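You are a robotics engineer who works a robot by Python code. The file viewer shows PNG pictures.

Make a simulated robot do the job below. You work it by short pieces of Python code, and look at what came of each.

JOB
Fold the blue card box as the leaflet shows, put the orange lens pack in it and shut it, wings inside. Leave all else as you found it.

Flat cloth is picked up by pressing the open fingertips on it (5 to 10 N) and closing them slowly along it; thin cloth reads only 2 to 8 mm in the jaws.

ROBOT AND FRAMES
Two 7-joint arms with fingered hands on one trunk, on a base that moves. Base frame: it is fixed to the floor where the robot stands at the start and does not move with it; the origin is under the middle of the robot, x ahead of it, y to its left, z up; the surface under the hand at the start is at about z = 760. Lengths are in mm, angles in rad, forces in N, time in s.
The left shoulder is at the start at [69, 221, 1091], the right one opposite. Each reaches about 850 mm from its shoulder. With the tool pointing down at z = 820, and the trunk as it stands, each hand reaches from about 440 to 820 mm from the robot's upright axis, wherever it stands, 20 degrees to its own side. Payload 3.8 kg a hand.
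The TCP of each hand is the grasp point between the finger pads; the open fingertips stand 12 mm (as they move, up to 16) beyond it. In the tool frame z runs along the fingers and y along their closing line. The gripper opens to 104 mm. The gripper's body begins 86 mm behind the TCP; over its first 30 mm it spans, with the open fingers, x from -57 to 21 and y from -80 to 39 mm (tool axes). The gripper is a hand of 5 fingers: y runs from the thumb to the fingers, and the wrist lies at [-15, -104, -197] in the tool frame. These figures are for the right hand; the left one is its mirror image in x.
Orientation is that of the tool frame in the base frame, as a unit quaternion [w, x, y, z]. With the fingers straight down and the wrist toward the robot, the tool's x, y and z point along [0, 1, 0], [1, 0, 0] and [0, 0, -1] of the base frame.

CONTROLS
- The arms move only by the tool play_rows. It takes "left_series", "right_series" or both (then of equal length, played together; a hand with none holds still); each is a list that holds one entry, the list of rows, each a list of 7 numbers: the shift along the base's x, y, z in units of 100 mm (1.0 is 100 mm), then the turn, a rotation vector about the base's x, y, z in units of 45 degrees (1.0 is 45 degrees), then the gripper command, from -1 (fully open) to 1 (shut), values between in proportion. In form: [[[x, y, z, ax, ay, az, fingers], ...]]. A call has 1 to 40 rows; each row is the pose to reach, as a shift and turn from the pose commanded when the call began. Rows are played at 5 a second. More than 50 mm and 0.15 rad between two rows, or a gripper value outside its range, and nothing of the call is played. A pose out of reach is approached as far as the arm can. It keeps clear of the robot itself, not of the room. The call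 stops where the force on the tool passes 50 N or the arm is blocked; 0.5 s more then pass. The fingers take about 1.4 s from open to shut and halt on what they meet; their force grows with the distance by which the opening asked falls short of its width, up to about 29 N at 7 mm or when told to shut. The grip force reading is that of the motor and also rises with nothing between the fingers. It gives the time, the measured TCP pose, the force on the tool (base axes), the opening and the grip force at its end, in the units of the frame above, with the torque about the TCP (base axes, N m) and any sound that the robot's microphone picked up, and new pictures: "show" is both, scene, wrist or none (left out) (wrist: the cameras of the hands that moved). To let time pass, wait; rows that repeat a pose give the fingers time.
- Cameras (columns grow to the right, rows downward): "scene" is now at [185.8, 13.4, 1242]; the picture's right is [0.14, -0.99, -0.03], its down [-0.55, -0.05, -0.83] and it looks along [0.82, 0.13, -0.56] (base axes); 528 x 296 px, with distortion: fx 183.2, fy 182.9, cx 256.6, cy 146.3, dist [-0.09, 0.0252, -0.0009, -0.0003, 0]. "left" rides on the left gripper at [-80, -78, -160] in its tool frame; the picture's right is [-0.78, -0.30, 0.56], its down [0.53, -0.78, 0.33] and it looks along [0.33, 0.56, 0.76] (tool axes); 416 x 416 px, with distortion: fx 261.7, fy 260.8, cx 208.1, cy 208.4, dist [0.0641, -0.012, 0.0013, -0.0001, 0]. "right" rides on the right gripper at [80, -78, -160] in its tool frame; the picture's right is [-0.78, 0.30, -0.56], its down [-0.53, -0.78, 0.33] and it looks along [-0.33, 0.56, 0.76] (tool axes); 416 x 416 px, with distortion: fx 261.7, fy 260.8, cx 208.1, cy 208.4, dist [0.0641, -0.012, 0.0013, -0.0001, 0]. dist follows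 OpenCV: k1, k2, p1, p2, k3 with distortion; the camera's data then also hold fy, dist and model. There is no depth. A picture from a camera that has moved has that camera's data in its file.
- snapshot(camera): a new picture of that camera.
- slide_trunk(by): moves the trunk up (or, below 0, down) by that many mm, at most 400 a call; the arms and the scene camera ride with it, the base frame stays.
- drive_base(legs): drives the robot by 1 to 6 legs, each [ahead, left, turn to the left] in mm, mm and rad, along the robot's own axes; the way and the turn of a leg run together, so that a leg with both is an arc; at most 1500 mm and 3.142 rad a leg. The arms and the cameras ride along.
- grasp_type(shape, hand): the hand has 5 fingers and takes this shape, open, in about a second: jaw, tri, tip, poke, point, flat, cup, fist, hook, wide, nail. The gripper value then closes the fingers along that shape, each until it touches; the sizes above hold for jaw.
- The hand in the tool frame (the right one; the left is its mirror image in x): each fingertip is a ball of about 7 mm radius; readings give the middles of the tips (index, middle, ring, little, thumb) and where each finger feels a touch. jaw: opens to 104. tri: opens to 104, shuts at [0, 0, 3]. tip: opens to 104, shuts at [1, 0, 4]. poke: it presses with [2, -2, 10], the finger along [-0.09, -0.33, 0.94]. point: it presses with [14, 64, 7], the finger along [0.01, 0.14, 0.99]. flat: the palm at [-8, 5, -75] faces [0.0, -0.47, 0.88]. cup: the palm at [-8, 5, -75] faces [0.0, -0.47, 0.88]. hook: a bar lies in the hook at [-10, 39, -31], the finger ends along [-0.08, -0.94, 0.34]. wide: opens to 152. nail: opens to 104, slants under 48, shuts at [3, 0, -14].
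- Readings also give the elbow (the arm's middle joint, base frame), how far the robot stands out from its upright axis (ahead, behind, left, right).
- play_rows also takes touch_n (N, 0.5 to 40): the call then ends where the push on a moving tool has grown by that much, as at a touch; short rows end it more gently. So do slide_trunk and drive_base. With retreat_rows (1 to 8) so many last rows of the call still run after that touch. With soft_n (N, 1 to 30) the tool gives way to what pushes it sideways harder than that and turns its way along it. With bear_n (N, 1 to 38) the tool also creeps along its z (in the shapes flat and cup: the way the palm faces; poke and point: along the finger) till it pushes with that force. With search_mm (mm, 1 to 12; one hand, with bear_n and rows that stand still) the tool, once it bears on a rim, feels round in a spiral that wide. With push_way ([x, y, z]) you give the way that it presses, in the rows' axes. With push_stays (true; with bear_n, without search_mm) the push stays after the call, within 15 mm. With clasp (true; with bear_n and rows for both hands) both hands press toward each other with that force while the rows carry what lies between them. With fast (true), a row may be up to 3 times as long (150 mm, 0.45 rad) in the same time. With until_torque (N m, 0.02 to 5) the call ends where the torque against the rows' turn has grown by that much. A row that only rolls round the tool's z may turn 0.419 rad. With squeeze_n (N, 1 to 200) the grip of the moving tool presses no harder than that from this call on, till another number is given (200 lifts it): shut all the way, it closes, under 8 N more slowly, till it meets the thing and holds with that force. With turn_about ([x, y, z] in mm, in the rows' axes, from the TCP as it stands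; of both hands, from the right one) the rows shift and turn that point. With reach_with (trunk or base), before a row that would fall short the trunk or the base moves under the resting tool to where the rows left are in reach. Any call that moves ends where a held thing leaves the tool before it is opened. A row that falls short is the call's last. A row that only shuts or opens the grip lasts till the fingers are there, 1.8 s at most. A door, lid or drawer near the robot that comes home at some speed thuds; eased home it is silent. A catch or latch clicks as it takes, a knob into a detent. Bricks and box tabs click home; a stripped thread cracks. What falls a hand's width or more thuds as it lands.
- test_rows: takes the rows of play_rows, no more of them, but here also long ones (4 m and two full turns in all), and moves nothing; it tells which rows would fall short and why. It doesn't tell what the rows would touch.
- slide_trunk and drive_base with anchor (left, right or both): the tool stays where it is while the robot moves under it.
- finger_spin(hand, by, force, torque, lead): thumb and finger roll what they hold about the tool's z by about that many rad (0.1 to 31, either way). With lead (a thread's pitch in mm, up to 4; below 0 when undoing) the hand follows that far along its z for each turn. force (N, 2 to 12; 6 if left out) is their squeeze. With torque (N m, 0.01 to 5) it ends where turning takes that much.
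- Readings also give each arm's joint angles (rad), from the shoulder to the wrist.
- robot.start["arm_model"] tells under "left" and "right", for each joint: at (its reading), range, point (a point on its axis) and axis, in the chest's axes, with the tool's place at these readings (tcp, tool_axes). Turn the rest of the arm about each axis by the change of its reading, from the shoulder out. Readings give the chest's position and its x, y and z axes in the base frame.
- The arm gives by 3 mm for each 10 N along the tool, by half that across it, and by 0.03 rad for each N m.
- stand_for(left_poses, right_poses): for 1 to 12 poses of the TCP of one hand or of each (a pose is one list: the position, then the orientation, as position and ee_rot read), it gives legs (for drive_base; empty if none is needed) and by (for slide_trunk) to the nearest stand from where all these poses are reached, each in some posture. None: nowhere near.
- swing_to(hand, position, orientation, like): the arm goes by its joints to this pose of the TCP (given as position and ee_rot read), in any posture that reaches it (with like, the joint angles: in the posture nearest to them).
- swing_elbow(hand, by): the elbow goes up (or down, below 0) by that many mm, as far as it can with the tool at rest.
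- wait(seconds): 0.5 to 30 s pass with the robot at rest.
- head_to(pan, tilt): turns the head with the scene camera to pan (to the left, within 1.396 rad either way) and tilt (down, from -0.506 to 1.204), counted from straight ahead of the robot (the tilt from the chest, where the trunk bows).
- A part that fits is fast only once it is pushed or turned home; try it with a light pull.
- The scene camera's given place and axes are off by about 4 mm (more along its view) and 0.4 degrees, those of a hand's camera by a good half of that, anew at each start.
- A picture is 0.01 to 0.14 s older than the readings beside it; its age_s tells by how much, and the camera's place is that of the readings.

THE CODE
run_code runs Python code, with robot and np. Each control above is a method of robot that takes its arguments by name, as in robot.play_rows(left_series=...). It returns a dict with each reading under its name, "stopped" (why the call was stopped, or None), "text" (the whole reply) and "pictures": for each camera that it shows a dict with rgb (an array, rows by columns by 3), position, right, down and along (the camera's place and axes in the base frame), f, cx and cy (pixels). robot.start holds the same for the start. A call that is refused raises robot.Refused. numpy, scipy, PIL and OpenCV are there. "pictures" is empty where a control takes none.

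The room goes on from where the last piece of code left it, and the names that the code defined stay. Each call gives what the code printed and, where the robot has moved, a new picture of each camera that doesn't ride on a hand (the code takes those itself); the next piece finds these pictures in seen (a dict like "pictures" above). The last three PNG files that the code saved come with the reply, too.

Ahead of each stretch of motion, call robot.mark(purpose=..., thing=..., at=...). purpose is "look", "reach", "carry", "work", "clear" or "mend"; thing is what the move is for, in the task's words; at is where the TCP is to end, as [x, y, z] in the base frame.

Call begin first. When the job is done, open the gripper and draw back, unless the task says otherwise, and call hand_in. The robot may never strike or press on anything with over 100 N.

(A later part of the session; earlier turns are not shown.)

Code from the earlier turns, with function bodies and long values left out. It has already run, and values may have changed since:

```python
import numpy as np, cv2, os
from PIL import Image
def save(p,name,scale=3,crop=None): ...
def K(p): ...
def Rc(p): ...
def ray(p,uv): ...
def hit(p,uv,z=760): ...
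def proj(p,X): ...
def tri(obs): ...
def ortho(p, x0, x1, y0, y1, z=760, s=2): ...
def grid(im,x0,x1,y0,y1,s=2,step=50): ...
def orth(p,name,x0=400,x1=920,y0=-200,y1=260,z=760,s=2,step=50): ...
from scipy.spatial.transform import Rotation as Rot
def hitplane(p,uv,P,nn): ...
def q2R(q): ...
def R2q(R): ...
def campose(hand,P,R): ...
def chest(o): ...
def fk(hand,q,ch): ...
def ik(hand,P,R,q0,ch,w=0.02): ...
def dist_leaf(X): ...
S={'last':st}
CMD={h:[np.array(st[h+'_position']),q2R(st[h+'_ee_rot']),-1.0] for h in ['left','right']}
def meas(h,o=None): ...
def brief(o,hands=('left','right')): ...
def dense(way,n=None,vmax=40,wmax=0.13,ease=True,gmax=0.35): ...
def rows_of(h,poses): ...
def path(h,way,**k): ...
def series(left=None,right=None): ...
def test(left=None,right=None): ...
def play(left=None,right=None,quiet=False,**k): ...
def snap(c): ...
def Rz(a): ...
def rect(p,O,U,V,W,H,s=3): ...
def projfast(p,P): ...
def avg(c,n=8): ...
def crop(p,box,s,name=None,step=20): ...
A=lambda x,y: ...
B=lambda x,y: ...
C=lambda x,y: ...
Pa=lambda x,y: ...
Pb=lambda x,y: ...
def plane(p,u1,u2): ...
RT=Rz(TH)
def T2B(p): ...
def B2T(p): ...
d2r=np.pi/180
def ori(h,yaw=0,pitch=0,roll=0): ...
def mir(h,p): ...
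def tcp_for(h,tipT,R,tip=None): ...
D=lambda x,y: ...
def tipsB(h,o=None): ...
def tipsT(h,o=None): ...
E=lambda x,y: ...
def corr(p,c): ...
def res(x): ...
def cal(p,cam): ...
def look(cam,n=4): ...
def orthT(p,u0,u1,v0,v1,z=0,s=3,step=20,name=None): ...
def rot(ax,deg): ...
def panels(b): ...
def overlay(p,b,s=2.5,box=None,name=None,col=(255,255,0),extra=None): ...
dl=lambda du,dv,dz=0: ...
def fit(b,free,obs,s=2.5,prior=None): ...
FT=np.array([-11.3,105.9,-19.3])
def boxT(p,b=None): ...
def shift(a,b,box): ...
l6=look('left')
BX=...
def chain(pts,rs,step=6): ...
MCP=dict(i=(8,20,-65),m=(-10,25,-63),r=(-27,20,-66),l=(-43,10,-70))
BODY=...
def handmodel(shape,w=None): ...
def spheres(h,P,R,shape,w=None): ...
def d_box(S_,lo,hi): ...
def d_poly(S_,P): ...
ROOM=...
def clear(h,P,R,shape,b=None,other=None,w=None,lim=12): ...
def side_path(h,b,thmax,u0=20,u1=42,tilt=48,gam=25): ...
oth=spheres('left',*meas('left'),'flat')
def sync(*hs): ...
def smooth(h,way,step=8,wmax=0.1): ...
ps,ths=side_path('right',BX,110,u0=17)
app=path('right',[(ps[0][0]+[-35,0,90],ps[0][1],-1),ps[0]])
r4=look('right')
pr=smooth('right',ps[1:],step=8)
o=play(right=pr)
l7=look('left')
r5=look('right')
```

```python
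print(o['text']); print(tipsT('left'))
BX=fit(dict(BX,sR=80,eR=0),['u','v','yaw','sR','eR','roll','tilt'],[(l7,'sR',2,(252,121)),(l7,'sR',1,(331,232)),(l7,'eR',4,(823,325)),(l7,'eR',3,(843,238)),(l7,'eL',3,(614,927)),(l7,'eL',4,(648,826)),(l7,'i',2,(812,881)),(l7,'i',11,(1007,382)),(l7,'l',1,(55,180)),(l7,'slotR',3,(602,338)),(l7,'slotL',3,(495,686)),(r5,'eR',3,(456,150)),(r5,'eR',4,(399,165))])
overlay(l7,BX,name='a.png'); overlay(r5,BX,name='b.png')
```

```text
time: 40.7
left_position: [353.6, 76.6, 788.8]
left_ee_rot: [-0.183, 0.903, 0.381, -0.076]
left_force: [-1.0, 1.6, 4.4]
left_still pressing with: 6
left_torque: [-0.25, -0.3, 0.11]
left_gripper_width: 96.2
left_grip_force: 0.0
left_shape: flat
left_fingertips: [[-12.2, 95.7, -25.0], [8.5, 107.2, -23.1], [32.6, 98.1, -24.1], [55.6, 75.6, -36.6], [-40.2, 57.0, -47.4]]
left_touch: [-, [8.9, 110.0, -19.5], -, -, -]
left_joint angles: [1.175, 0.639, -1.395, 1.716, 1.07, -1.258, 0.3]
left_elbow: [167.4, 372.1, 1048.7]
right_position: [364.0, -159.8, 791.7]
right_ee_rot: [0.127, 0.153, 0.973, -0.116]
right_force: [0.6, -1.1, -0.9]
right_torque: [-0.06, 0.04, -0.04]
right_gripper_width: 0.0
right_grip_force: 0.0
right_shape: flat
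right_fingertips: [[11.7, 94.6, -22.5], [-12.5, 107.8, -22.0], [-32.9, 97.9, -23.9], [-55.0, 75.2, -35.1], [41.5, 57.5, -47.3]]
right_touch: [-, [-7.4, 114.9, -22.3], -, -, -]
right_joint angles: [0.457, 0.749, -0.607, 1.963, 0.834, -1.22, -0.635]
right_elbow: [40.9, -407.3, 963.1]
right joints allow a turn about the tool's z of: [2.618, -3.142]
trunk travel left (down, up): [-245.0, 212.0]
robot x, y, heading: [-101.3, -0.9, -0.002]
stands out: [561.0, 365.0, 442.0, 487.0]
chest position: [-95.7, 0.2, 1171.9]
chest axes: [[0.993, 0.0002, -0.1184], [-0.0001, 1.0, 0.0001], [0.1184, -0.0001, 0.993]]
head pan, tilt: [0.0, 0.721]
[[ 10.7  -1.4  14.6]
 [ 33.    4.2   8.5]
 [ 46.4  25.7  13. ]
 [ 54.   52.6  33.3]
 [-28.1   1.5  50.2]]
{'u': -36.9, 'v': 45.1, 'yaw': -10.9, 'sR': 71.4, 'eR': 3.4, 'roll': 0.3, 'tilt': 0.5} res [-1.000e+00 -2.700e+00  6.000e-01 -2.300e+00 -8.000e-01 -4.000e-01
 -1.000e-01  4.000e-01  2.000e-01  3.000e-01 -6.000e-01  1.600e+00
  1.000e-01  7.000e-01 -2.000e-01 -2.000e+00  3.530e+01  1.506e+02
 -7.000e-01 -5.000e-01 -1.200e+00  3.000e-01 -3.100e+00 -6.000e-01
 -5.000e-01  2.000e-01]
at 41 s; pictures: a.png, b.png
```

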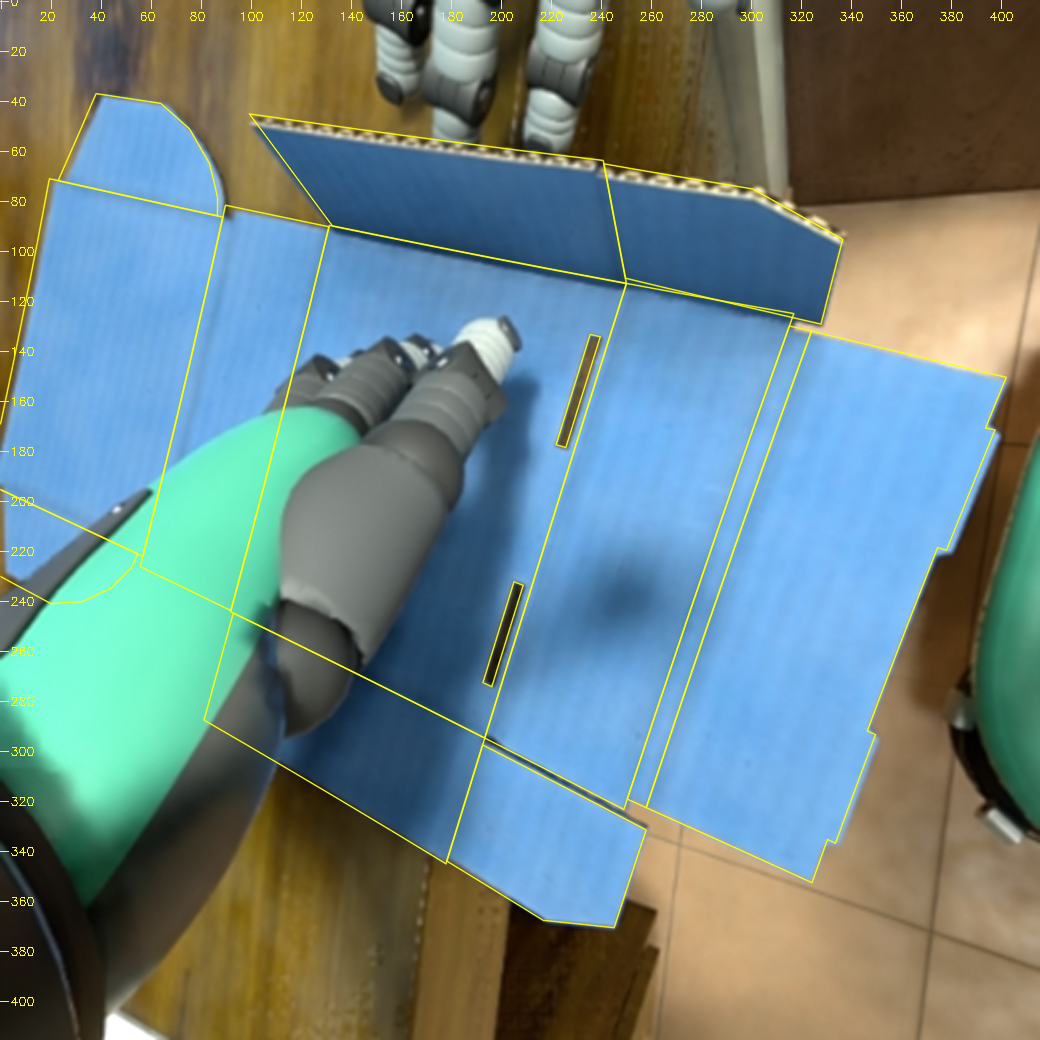

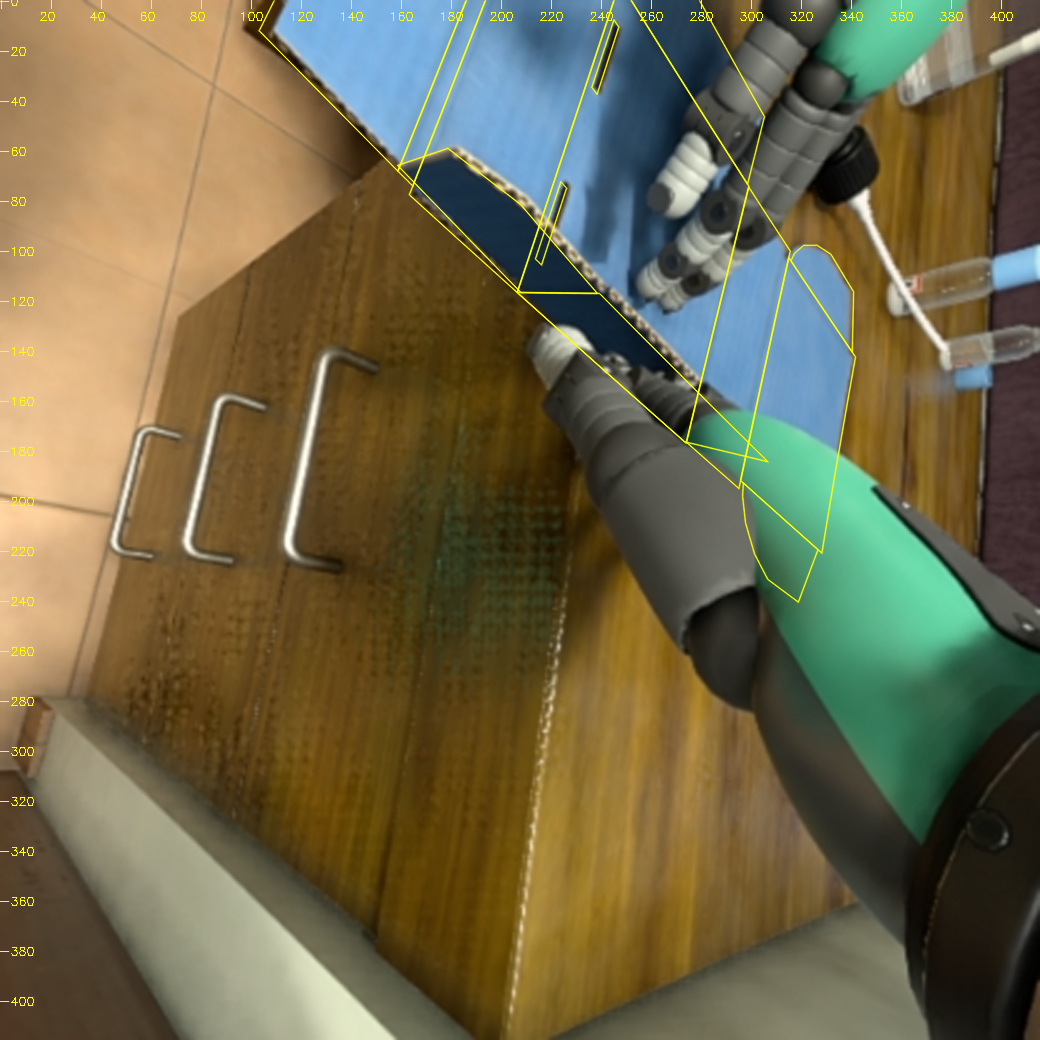

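```python
def flatR(h,yaw=0,tilt=48,gam=25):
    Rb=Rz(yaw*d2r)*ori(h,90,tilt-62,0); n=Rb.apply([0,-.47,.88]); n/=np.linalg.norm(n)
    return min([Rot.from_rotvec(n*sg*gam*d2r)*Rb for sg in (1,-1)],key=lambda r:(RT*Rz(yaw*d2r)).inv().apply(r.apply([0,-104,-197]))[0])
def tippath(h,way,tip,n):
    """way: list of (tip position T, R); straight in tip space; starts from the CMD pose"""
    P,R,g=CMD[h]; t0=B2T(P+R.apply(mir(h,tip)))
    d=dense([(t0,R,g)]+[(np.array(w[0],float),w[1],w[2] if len(w)>2 else g) for w in way],n=n,vmax=10,wmax=0.1)
    return [(tcp_for(h,t,R_,tip),R_,g_) for t,R_,g_ in d]
sync('left','right')
Rl=flatR('left',0,50,23); Rr=flatR('right',0,48,25)
t0=B2T(CMD['left'][0]+CMD['left'][1].apply(mir('left',FT))); print(t0)
n=12
pl=tippath('left',[((20,-46,t0[2]+1),Rl)],FT,n)
pr=tippath('right',[((19,-55,37),Rr)],FT,n)
for i in (0,3,6,9,11):
    print(clear('right',*pr[i][:2],'flat',None,spheres('left',*pl[i][:2],'flat')),'|',clear('left',*pl[i][:2],'flat',None))
t=test(left=pl,right=pr)
```

```text
[33.4145437   8.05107063  5.46946496]
 | m-table:-1.3 r-table:6.1 i-table:7.3
 | m-table:-1.1 i-table:5.6 r-table:7.2
 | m-table:-0.8 i-table:3.7 r-table:8.6
i-other_i:17.3 m-other_m:18.3 m-other_i:24.0 | m-table:-0.5 i-table:1.7 r-table:10.0
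m-other_m:14.5 i-other_i:14.9 m-other_r:19.2 i-other_m:20.0 | m-table:-0.4 i-table:1.2 r-table:10.7
every row is in reach
left fingertips at the last pose, as now bent (base frame): [[402.0, -45.0, 764.0], [426.0, -46.0, 766.0], [443.0, -29.0, 774.0], [451.0, -3.0, 795.0], [357.0, -27.0, 785.0]]
right fingertips at the last pose, as now bent (base frame): [[404.0, -59.0, 796.0], [431.0, -51.0, 799.0], [447.0, -64.0, 810.0], [459.0, -88.0, 832.0], [361.0, -81.0, 818.0]]
at 41 s; pictures: scene
```

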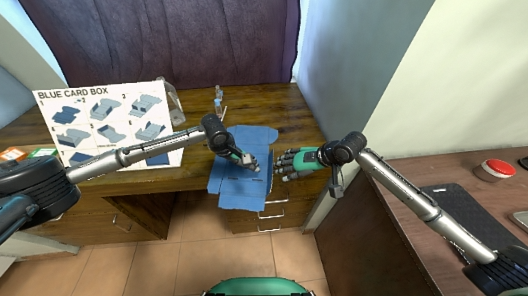

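```python
pl=tippath('left',[((20,-46,t0[2]+2),Rl)],FT,n)
robot.mark(purpose='work',thing='right side wall of the blue card box',at=list(pr[-1][0]))
o=play(left=pl,right=pr); print(tipsT('left'),tipsT('right'))
BXp=dict(u=-42,v=17,yaw=0,sR=110)
l7=look('left'); r5=look('right'); overlay(l7,BXp,name='a.png'); overlay(r5,BXp,name='b.png')
```

```text
t 43.7 stopped None {}
  left [375.4, 53.1, 763.4] [-0.104, 0.963, 0.227, 0.107] F [1.1, 6.7, 7.2] T [-0.66, -0.3, 0.39] w 96.2 g 0.0 elb [149.0, 379.5, 1033.8]
  right [393.9, -157.5, 795.3] [0.128, 0.127, 0.977, -0.112] F [-1.6, -5.0, -2.2] T [-0.14, 0.04, -0.01] w 0.0 g 0.1 elb [64.4, -391.2, 964.2]
   > left_touch: [[-13.6, 101.3, -20.3], [9.0, 108.5, -13.3], -, -, -]
   > right_touch: [-, [-7.0, 112.3, -15.9], -, -, -]
   > left joints allow a turn about the tool's z of: [2.967, -2.443]
   > right joints allow a turn about the tool's z of: [2.618, -2.967]
[[ -3.  -40.6   7.9]
 [ 22.2 -40.8   7.5]
 [ 37.8 -29.3  19.8]
 [ 48.3  -4.1  41. ]
 [-47.9 -20.   29.9]] [[ -5.2 -60.7  34.5]
 [ 18.6 -60.3  36. ]
 [ 34.8 -70.3  48.7]
 [ 44.1 -94.9  69.7]
 [-52.4 -76.9  57.6]]
at 44 s; pictures: scene, a.png, b.png
```

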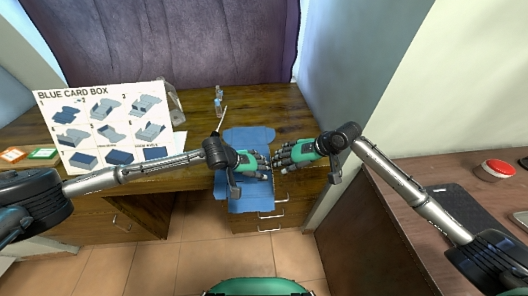

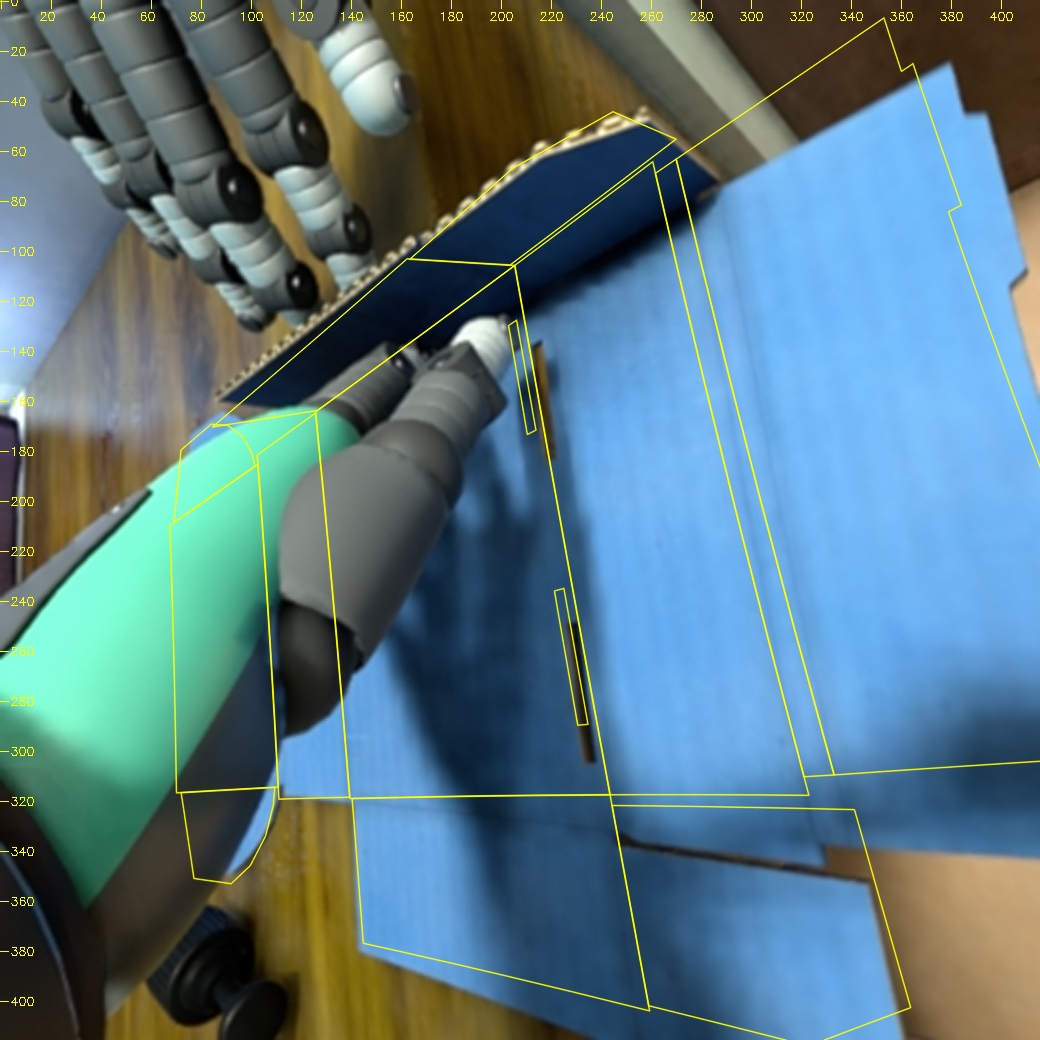

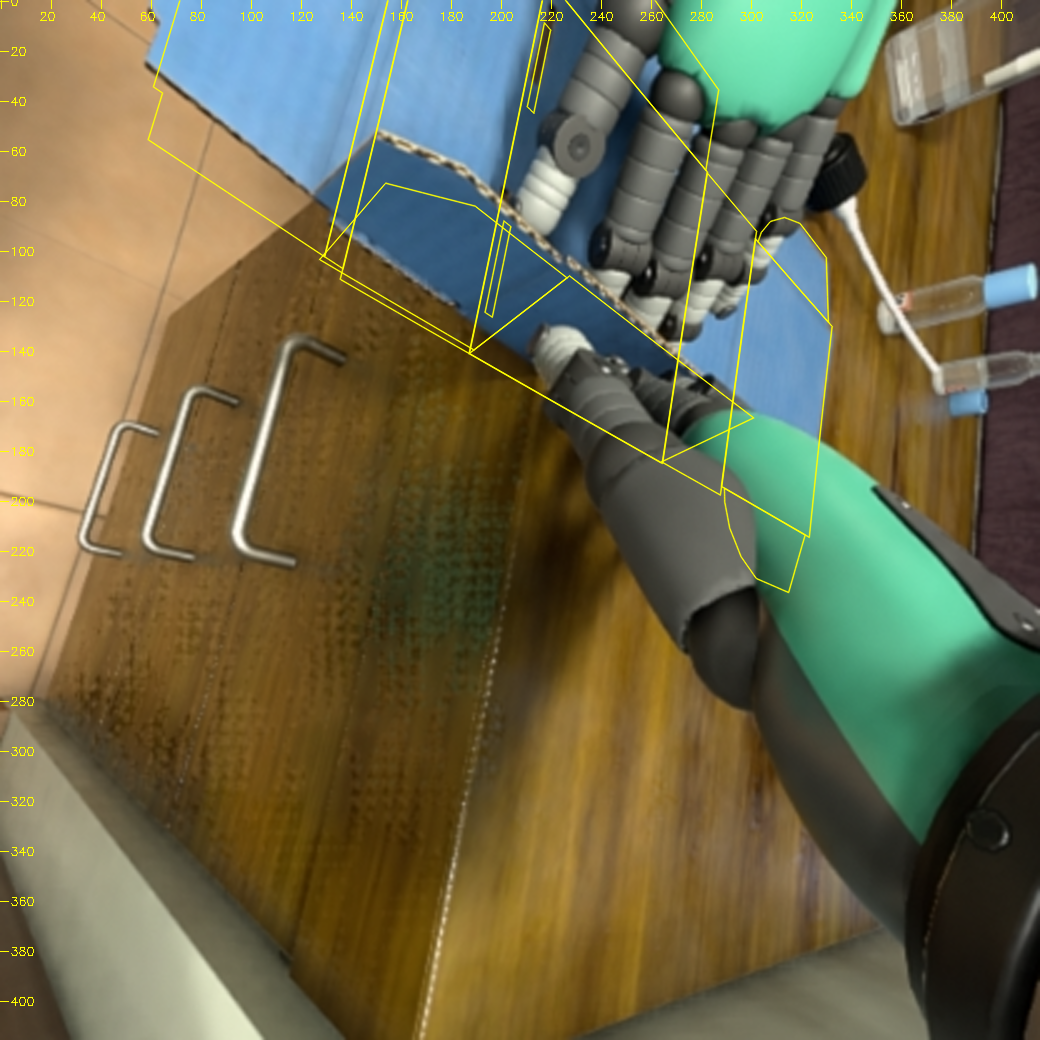

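```python
BX=fit(dict(BXp,sR=90,eR=0),['u','v','yaw','sR','eR','roll','tilt'],[(l7,'sR',2,(217,398)),(l7,'eR',4,(714,181)),(l7,'eR',3,(648,113)),(l7,'eL',4,(871,881)),(l7,'i',11,(950,62)),(l7,'sL',2,(358,948)),(l7,'slotR',3,(541,341)),(l7,'slotL',2,(594,762)),(l7,'f',2,(824,866)),(r5,'eR',3,(377,133)),(r5,'eR',4,(314,193)),(r5,'i',11,(145,63))])
overlay(l7,BX,name='a.png'); overlay(r5,BX,name='b.png')
```

```text
{'u': -45.1, 'v': 27.3, 'yaw': -3.1, 'sR': 94.1, 'eR': 3.8, 'roll': -0.3, 'tilt': 0.3} res [-3.1 -0.5  0.9 -0.5 -1.8  1.6 -0.3  1.6 -1.4 -1.8  0.4  2.7 -1.8 -0.1
 -3.6  1.  -0.4 -0.6 -1.7  0.2 -1.4 -0.1 -4.4 -0.6]
at 44 s; pictures: a.png, b.png
```

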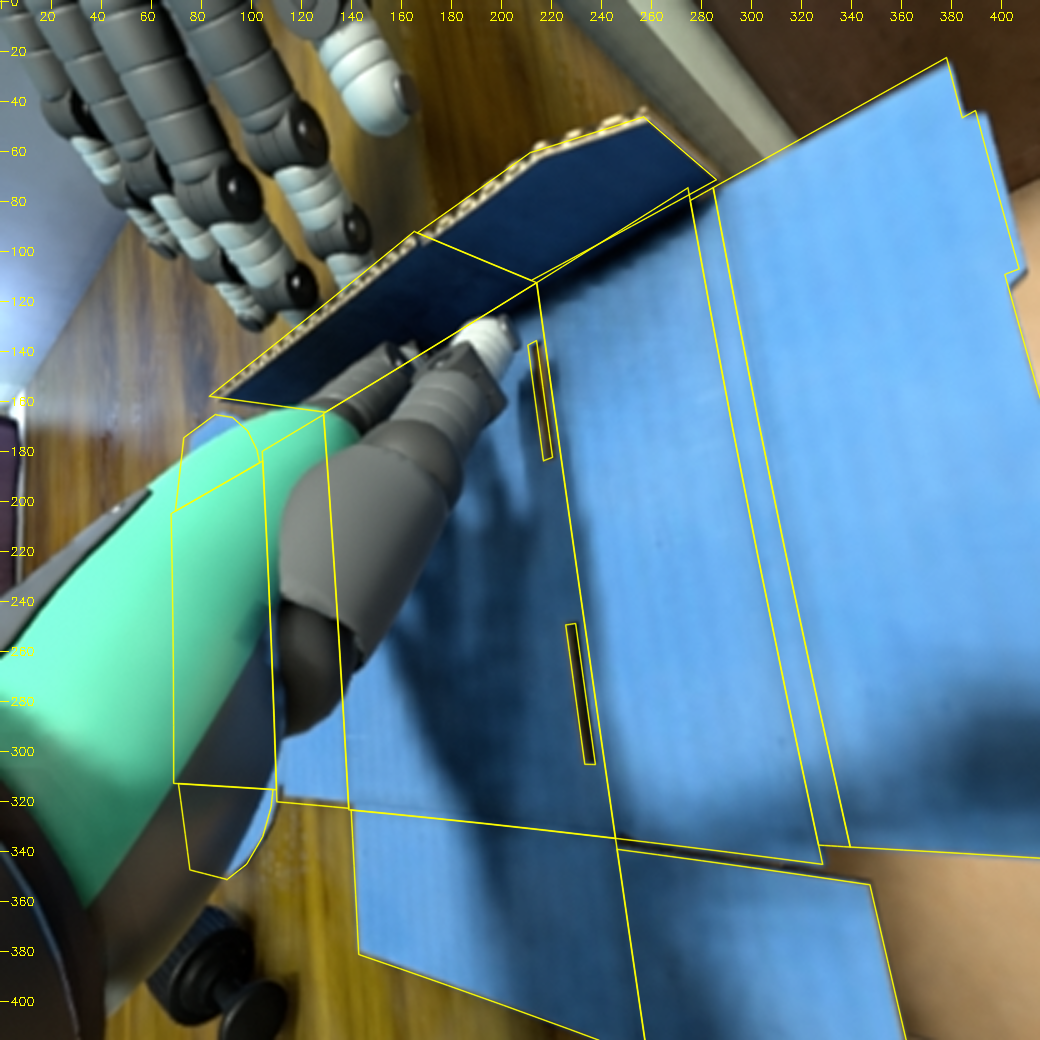

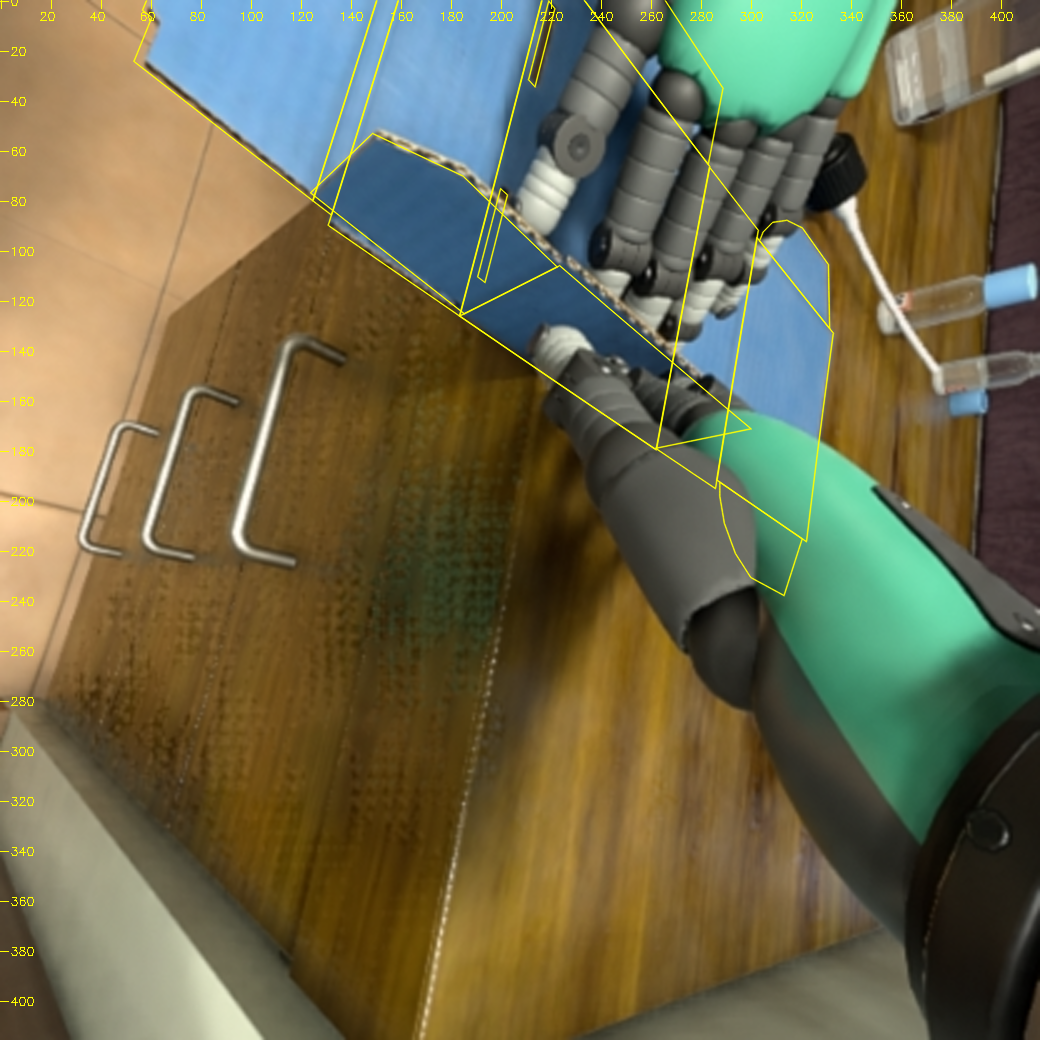

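```python
P,R,g=CMD['right']
o=play(right=[(P+dl(0,a*9.5,-a*1.5),R,g) for a in (.3,.65,.9,1)]); print(tipsT('left')[:2],tipsT('right')[:2],o['left_force'])
l8=look('left',2); r6=look('right',2)
P,R,g=CMD['right']
robot.mark(purpose='clear',thing='right side wall of the blue card box',at=list(P+dl(0,-32,12)))
o=play(right=[(P+dl(0,-32*a,12*a),R,g) for a in (.12,.35,.6,.85,1)]); print(o['left_force'])
l9=look('left'); r7=look('right')
a=overlay(l8,dict(BX,sR=115),3,(40,0,340,220)); b=overlay(l9,dict(BX,sR=90),3,(40,0,340,220)); Image.fromarray(np.vstack([a,b])).save('a.png')
a=overlay(r6,dict(BX,sR=115),3,(40,0,340,220)); b=overlay(r7,dict(BX,sR=90),3,(40,0,340,220)); Image.fromarray(np.vstack([a,b])).save('b.png')
```

```text
t 45.8 stopped None {}
  right [395.7, -148.4, 796.3] [0.132, 0.131, 0.977, -0.107] F [0.6, -6.0, 2.0] T [0.23, -0.12, -0.26] w 0.0 g 0.2 elb [66.4, -389.4, 963.1]
   > left_touch: [[-15.0, 100.1, -22.0], [8.2, 106.6, -19.2], -, -, -]
   > right_touch: [-, [-7.8, 112.4, -17.5], -, -, -]
   > right joints allow a turn about the tool's z of: [2.443, -2.967]
[[ -3.5 -41.4   8. ]
 [ 22.1 -41.    7.4]] [[ -1.9 -52.   36.6]
 [ 23.  -51.1  36.5]] [1.0, 6.7, 5.8]
t 47.4 stopped None {}
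  right [396.8, -176.9, 806.8] [0.13, 0.126, 0.978, -0.107] F [0.0, 0.4, 1.3] T [0.2, -0.11, 0.0] w 0.0 g 0.0 elb [64.4, -406.2, 973.6]
   > left_touch: [-, [8.5, 107.3, -14.5], -, -, -]
   > right_touch: [[16.2, 100.9, -20.3], [-7.7, 112.1, -19.4], -, -, -]
   > right joints allow a turn about the tool's z of: [2.618, -2.793]
[0.5, 2.3, 3.6]
at 47 s; pictures: scene, a.png, b.png
```

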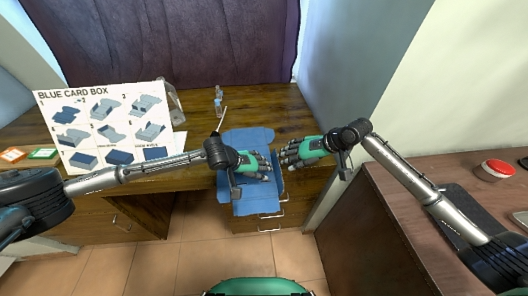

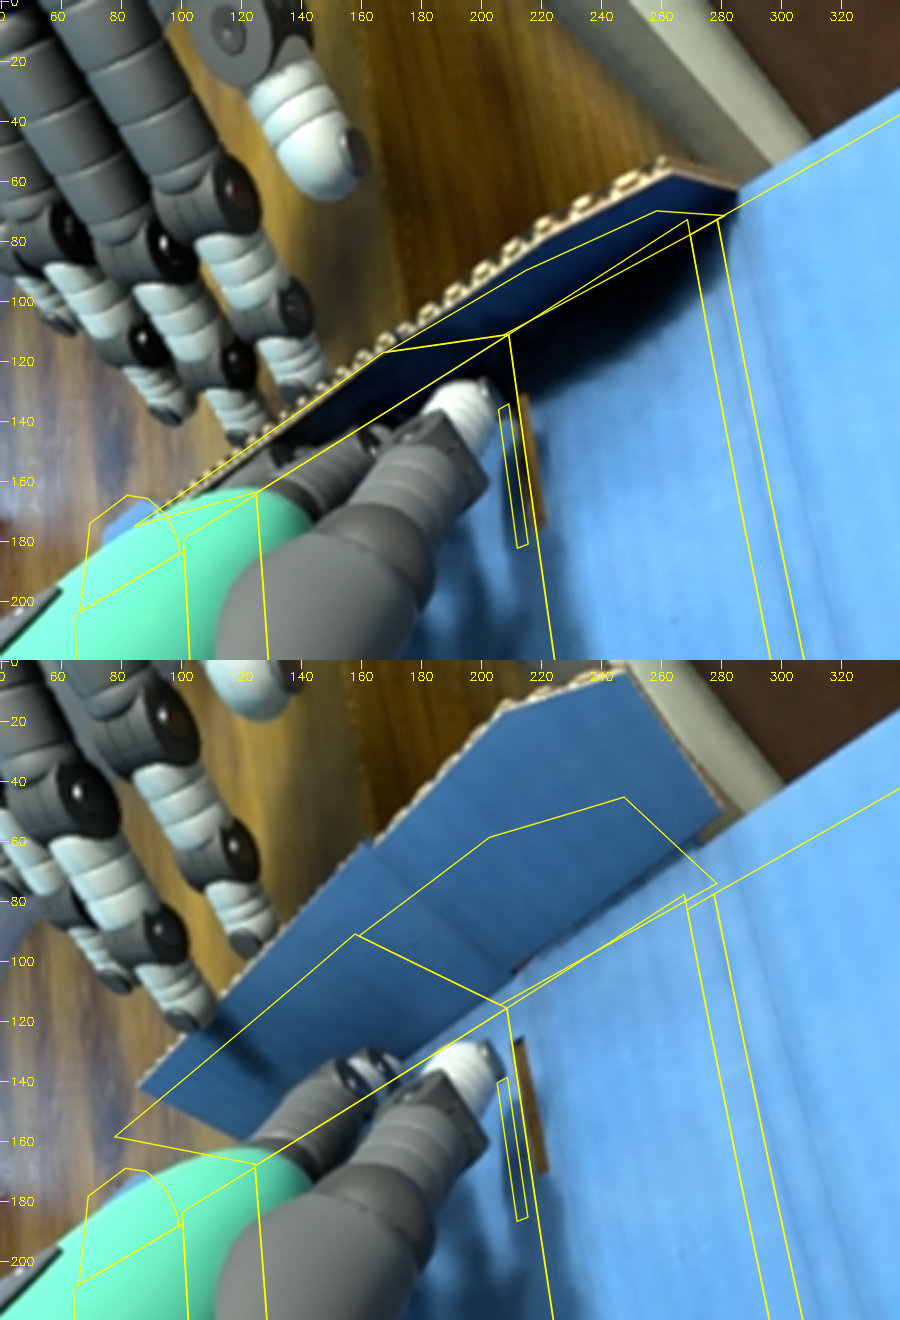

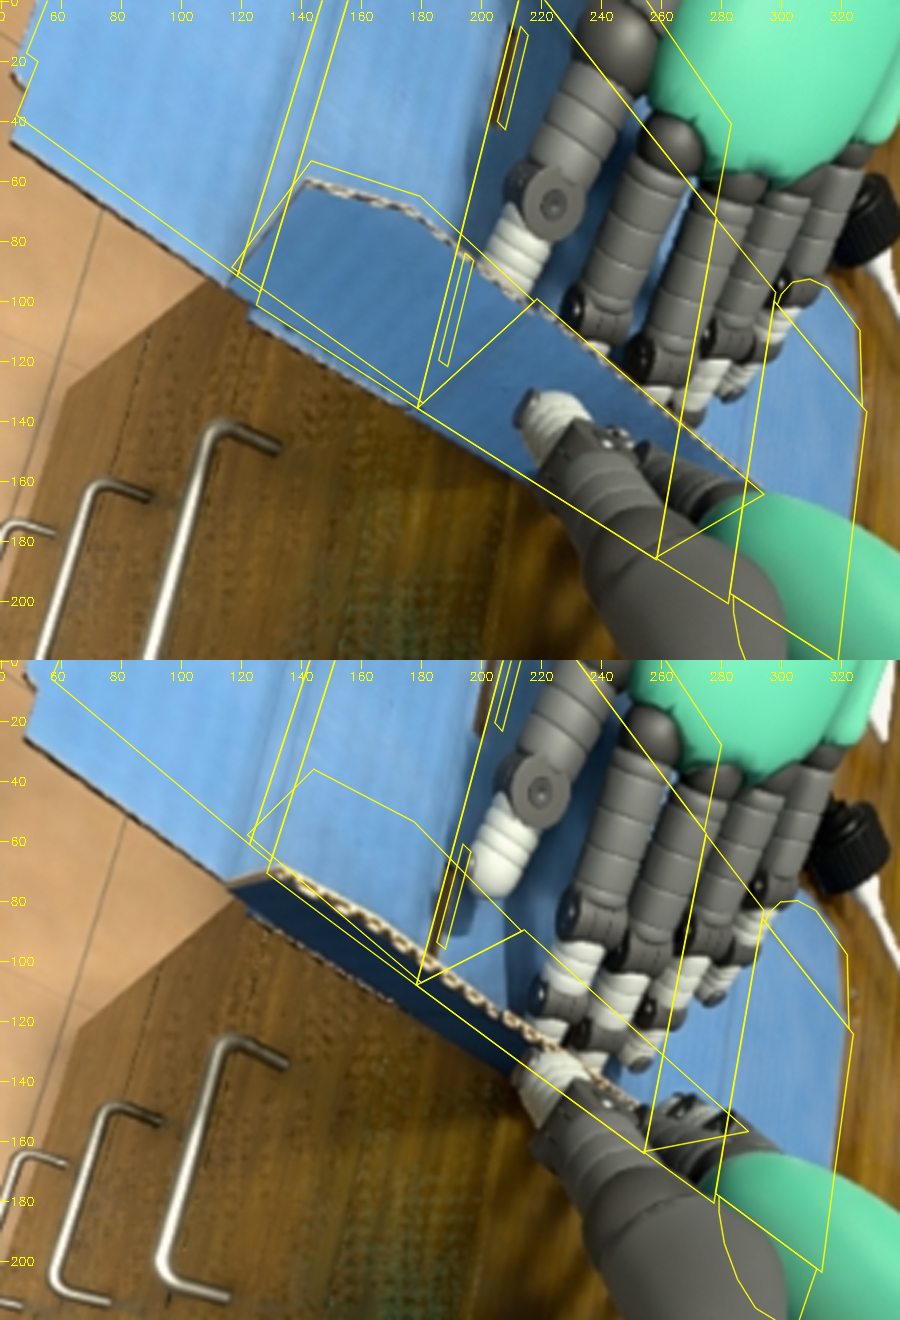

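```python
c3=lambda x,y:((x+120)/3*2.5,(y%660)/3*2.5)
b8=fit(dict(BX,sR=112),['u','v','yaw','sR','eR','roll','tilt'],[(l8,'eR',3,c3(665,163)),(l8,'eR',4,c3(738,192)),(l8,'slotR',3,c3(527,394)),(l8,'slotR',0,c3(546,528)),(r6,'eR',3,c3(305,181)),(r6,'i',11,c3(10,141)),(r6,'f',3,c3(248,320))],prior=dict(roll=1,tilt=1))
b9=fit(dict(BX,sR=68),['u','v','yaw','sR','eR','roll','tilt'],[(l9,'eR',3,c3(628,668)),(l9,'eR',4,c3(723,806)),(l9,'sR',3,c3(366,841)),(l9,'sR',2,c3(137,1084)),(l9,'slotR',3,c3(525,1038)),(l9,'slotR',0,c3(548,1174)),(r7,'eR',3,c3(280,868)),(r7,'i',11,c3(24,737)),(r7,'f',3,c3(247,914))],prior=dict(roll=1,tilt=1))
print(tipsT('right'),tipsT('left')); print(S['last']['right_fingertips'])
```

```text
{'u': -51.7, 'v': 25.6, 'yaw': 0.3, 'sR': 110.5, 'eR': 5.2, 'roll': 0.7, 'tilt': -0.4} res [-1.6  0.2 -1.8  0.2 -2.5 -0.1 -0.5  0.9 -3.5 -0.3 -6.6  0.1 -1.8 -0.3]
{'u': -53.0, 'v': 17.8, 'yaw': 0.5, 'sR': 74.6, 'eR': 1.9, 'roll': 1.9, 'tilt': -0.1} res [-2.2  0.4 -1.1  0.8  0.3 -0.4 -0.7  1.7 -1.9  0.  -1.5 -0.8 -4.4  0.3
 -5.2 -1.2 -2.5 -0.4]
[[  -5.3  -81.7   46.1]
 [  18.7  -72.1   51.9]
 [  35.2  -89.8   61.3]
 [  44.5 -114.5   82.1]
 [ -52.   -96.8   69.6]] [[ -6.6 -48.3  13.1]
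 [ 18.1 -47.4   8. ]
 [ 35.7 -32.9  18.9]
 [ 46.7  -8.   40.1]
 [-49.8 -22.4  29.3]]
[[10.6, 92.9, -19.8], [-9.7, 109.5, -23.0], [-32.9, 97.9, -23.9], [-55.0, 75.2, -35.1], [41.5, 57.5, -47.3]]
at 47 s; pictures: none, as the robot has not moved
```

```python
BX=dict(b9,roll=0,tilt=0); sync('left','right')
Rr=flatR('right',0,48,25); Rl=flatR('left',0,57,23)
tl=B2T(CMD['left'][0]+CMD['left'][1].apply(mir('left',FT))); print(tl,B2T(CMD['right'][0]+CMD['right'][1].apply(FT)))
pr=tippath('right',[((19,-86,50),Rr),((19,-85,39),Rr),((19,-70,38),Rr),((19,-55,38),Rr),((19,-42,34.5),Rr)],FT,12)
pl=tippath('left',[((20,-41,tl[2]-0.5),Rl)],FT,9)
t=test(left=pl,right=pr)
robot.mark(purpose='work',thing='right side wall of the blue card box',at=list(pr[-1][0]))
o=play(left=pl,right=pr+[pr[-1]]*3); print(tipsT('left')[:2],tipsT('right')[:2])
for i in range(2):
    o=robot.wait(seconds=1.5); S['last']=o; print([(k,v) for k,v in o.items() if 'force' in k and 'grip' not in k])
l8=look('left',2); r6=look('right',2)
overlay(l8,dict(BX,sR=128),name='a.png'); overlay(r6,dict(BX,sR=128),name='b.png')
```

```text
[ 19.7563986 -45.4542037   7.7410826] [ 19.49919899 -76.90614191  49.50081582]
every row is in reach
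left fingertips at the last pose, as now bent (base frame): [[403.0, -44.0, 767.0], [427.0, -41.0, 764.0], [443.0, -23.0, 773.0], [450.0, 5.0, 791.0], [356.0, -21.0, 783.0]]
right fingertips at the last pose, as now bent (base frame): [[404.0, -48.0, 790.0], [427.0, -37.0, 796.0], [445.0, -52.0, 805.0], [457.0, -75.0, 827.0], [360.0, -69.0, 814.0]]
t 50.7 stopped None {}
  left [373.5, 53.2, 751.1] [-0.047, 0.969, 0.222, 0.098] F [0.2, 0.8, 5.0] T [-0.45, -0.26, -0.03] w 0.2 g 0.0 elb [138.1, 395.9, 1030.7]
  right [392.4, -143.7, 792.5] [0.129, 0.124, 0.977, -0.117] F [1.0, -0.2, 0.1] T [0.02, 0.0, -0.05] w 0.0 g 0.1 elb [71.1, -386.2, 960.8]
   > left_mean force: [-0.48, 0.49, 4.73]
   > left_touch: [[-12.5, 96.8, -19.6], [9.7, 106.1, -13.7], -, -, -]
   > right_mean force: [-0.29, -0.52, -0.22]
   > left joints allow a turn about the tool's z of: [2.967, -2.618]
   > right joints allow a turn about the tool's z of: [2.443, -2.967]
[[ -7.3 -41.5   8.1]
 [ 17.9 -41.8   7.1]] [[ -7.1 -43.7  33.1]
 [ 19.2 -43.   32.6]]
[('left_force', [-0.2, 0.1, 4.4]), ('left_mean force', [-0.5, 0.4, 5.11]), ('right_force', [-0.2, -0.1, -0.6]), ('right_mean force', [0.0, 0.01, 0.2])]
[('left_force', [0.0, -0.3, 5.3]), ('left_mean force', [-0.45, 0.07, 5.4]), ('right_force', [0.4, -0.3, 0.4]), ('right_mean force', [-0.04, 0.15, 0.03])]
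at 54 s; pictures: scene, a.png, b.png
```

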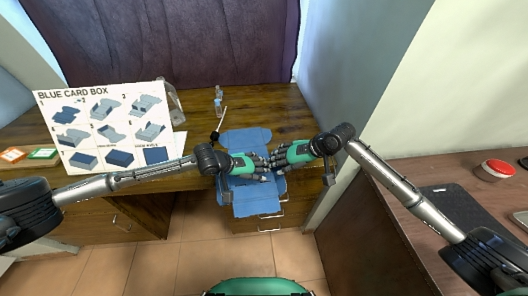

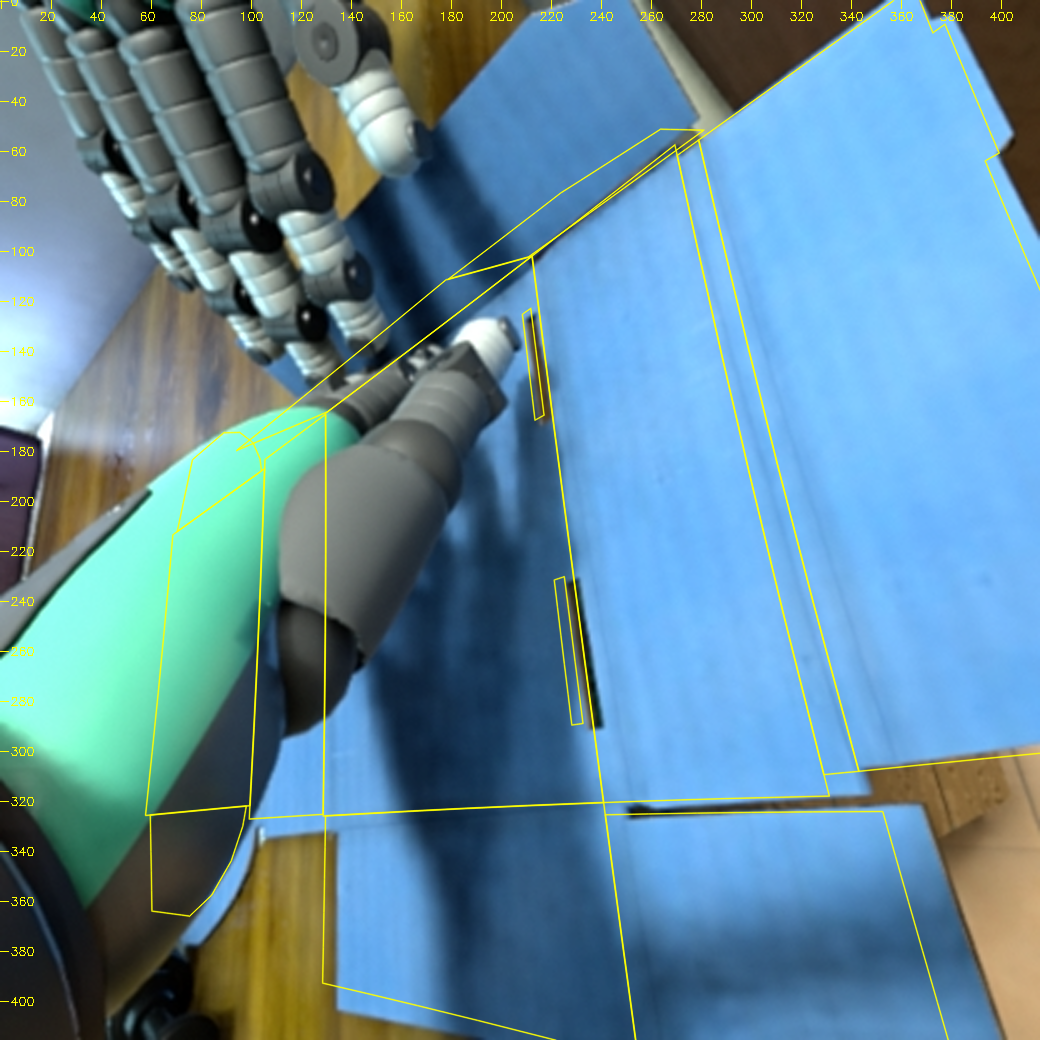

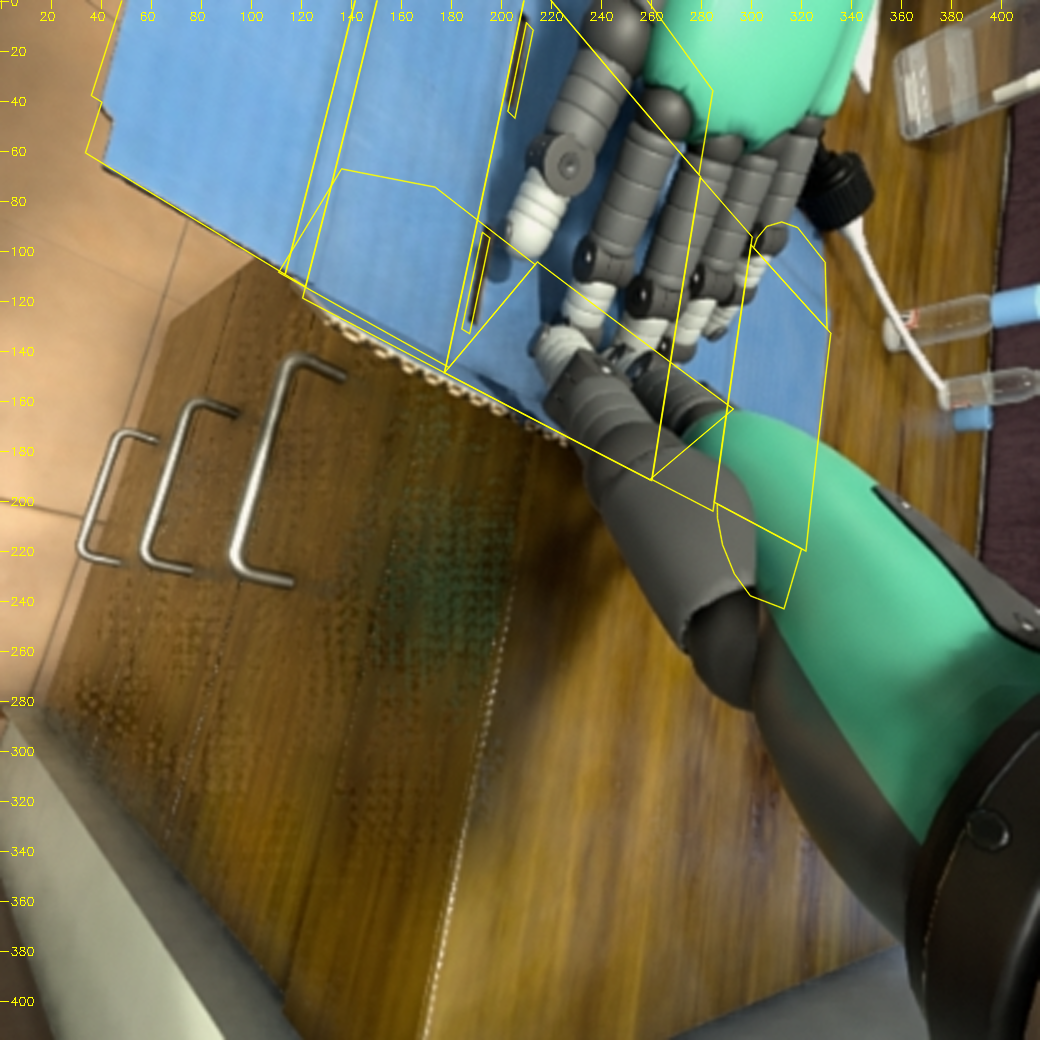

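```python
BX=fit(dict(BX,sR=62),['u','v','yaw','sR','eR','z'],[(l8,'eR',4,(699,122)),(l8,'sR',3,(378,183)),(l8,'eL',4,(921,803)),(l8,'sL',2,(337,1008)),(l8,'slotL',2,(603,728)),(l8,'f',2,(872,794)),(l8,'slotR',3,(536,315)),(r6,'i',11,(101,167)),(r6,'eR',3,(326,320))],prior=dict(z=2))
overlay(l8,BX,name='a.png'); overlay(r6,BX,name='b.png')
print(clear('right',*meas('right'),'flat',BX,lim=20))
```

```text
{'u': -53.8, 'v': 20.2, 'yaw': 3.3, 'sR': 79.8, 'eR': -8.6, 'roll': 0, 'tilt': 0, 'z': -5.0} res [-3.5 -2.  15.8 -3.6 -0.1  0.7  4.9  1.9 -2.   2.5 -2.6 -0.7  0.6  4.4
 -3.4  4.9 -0.1 -0.8]
m-sR:-2.8 r-sR:-2.5 i-sR:-2.0 t-sR:4.7 t-eR:5.2
at 54 s; pictures: a.png, b.png
```

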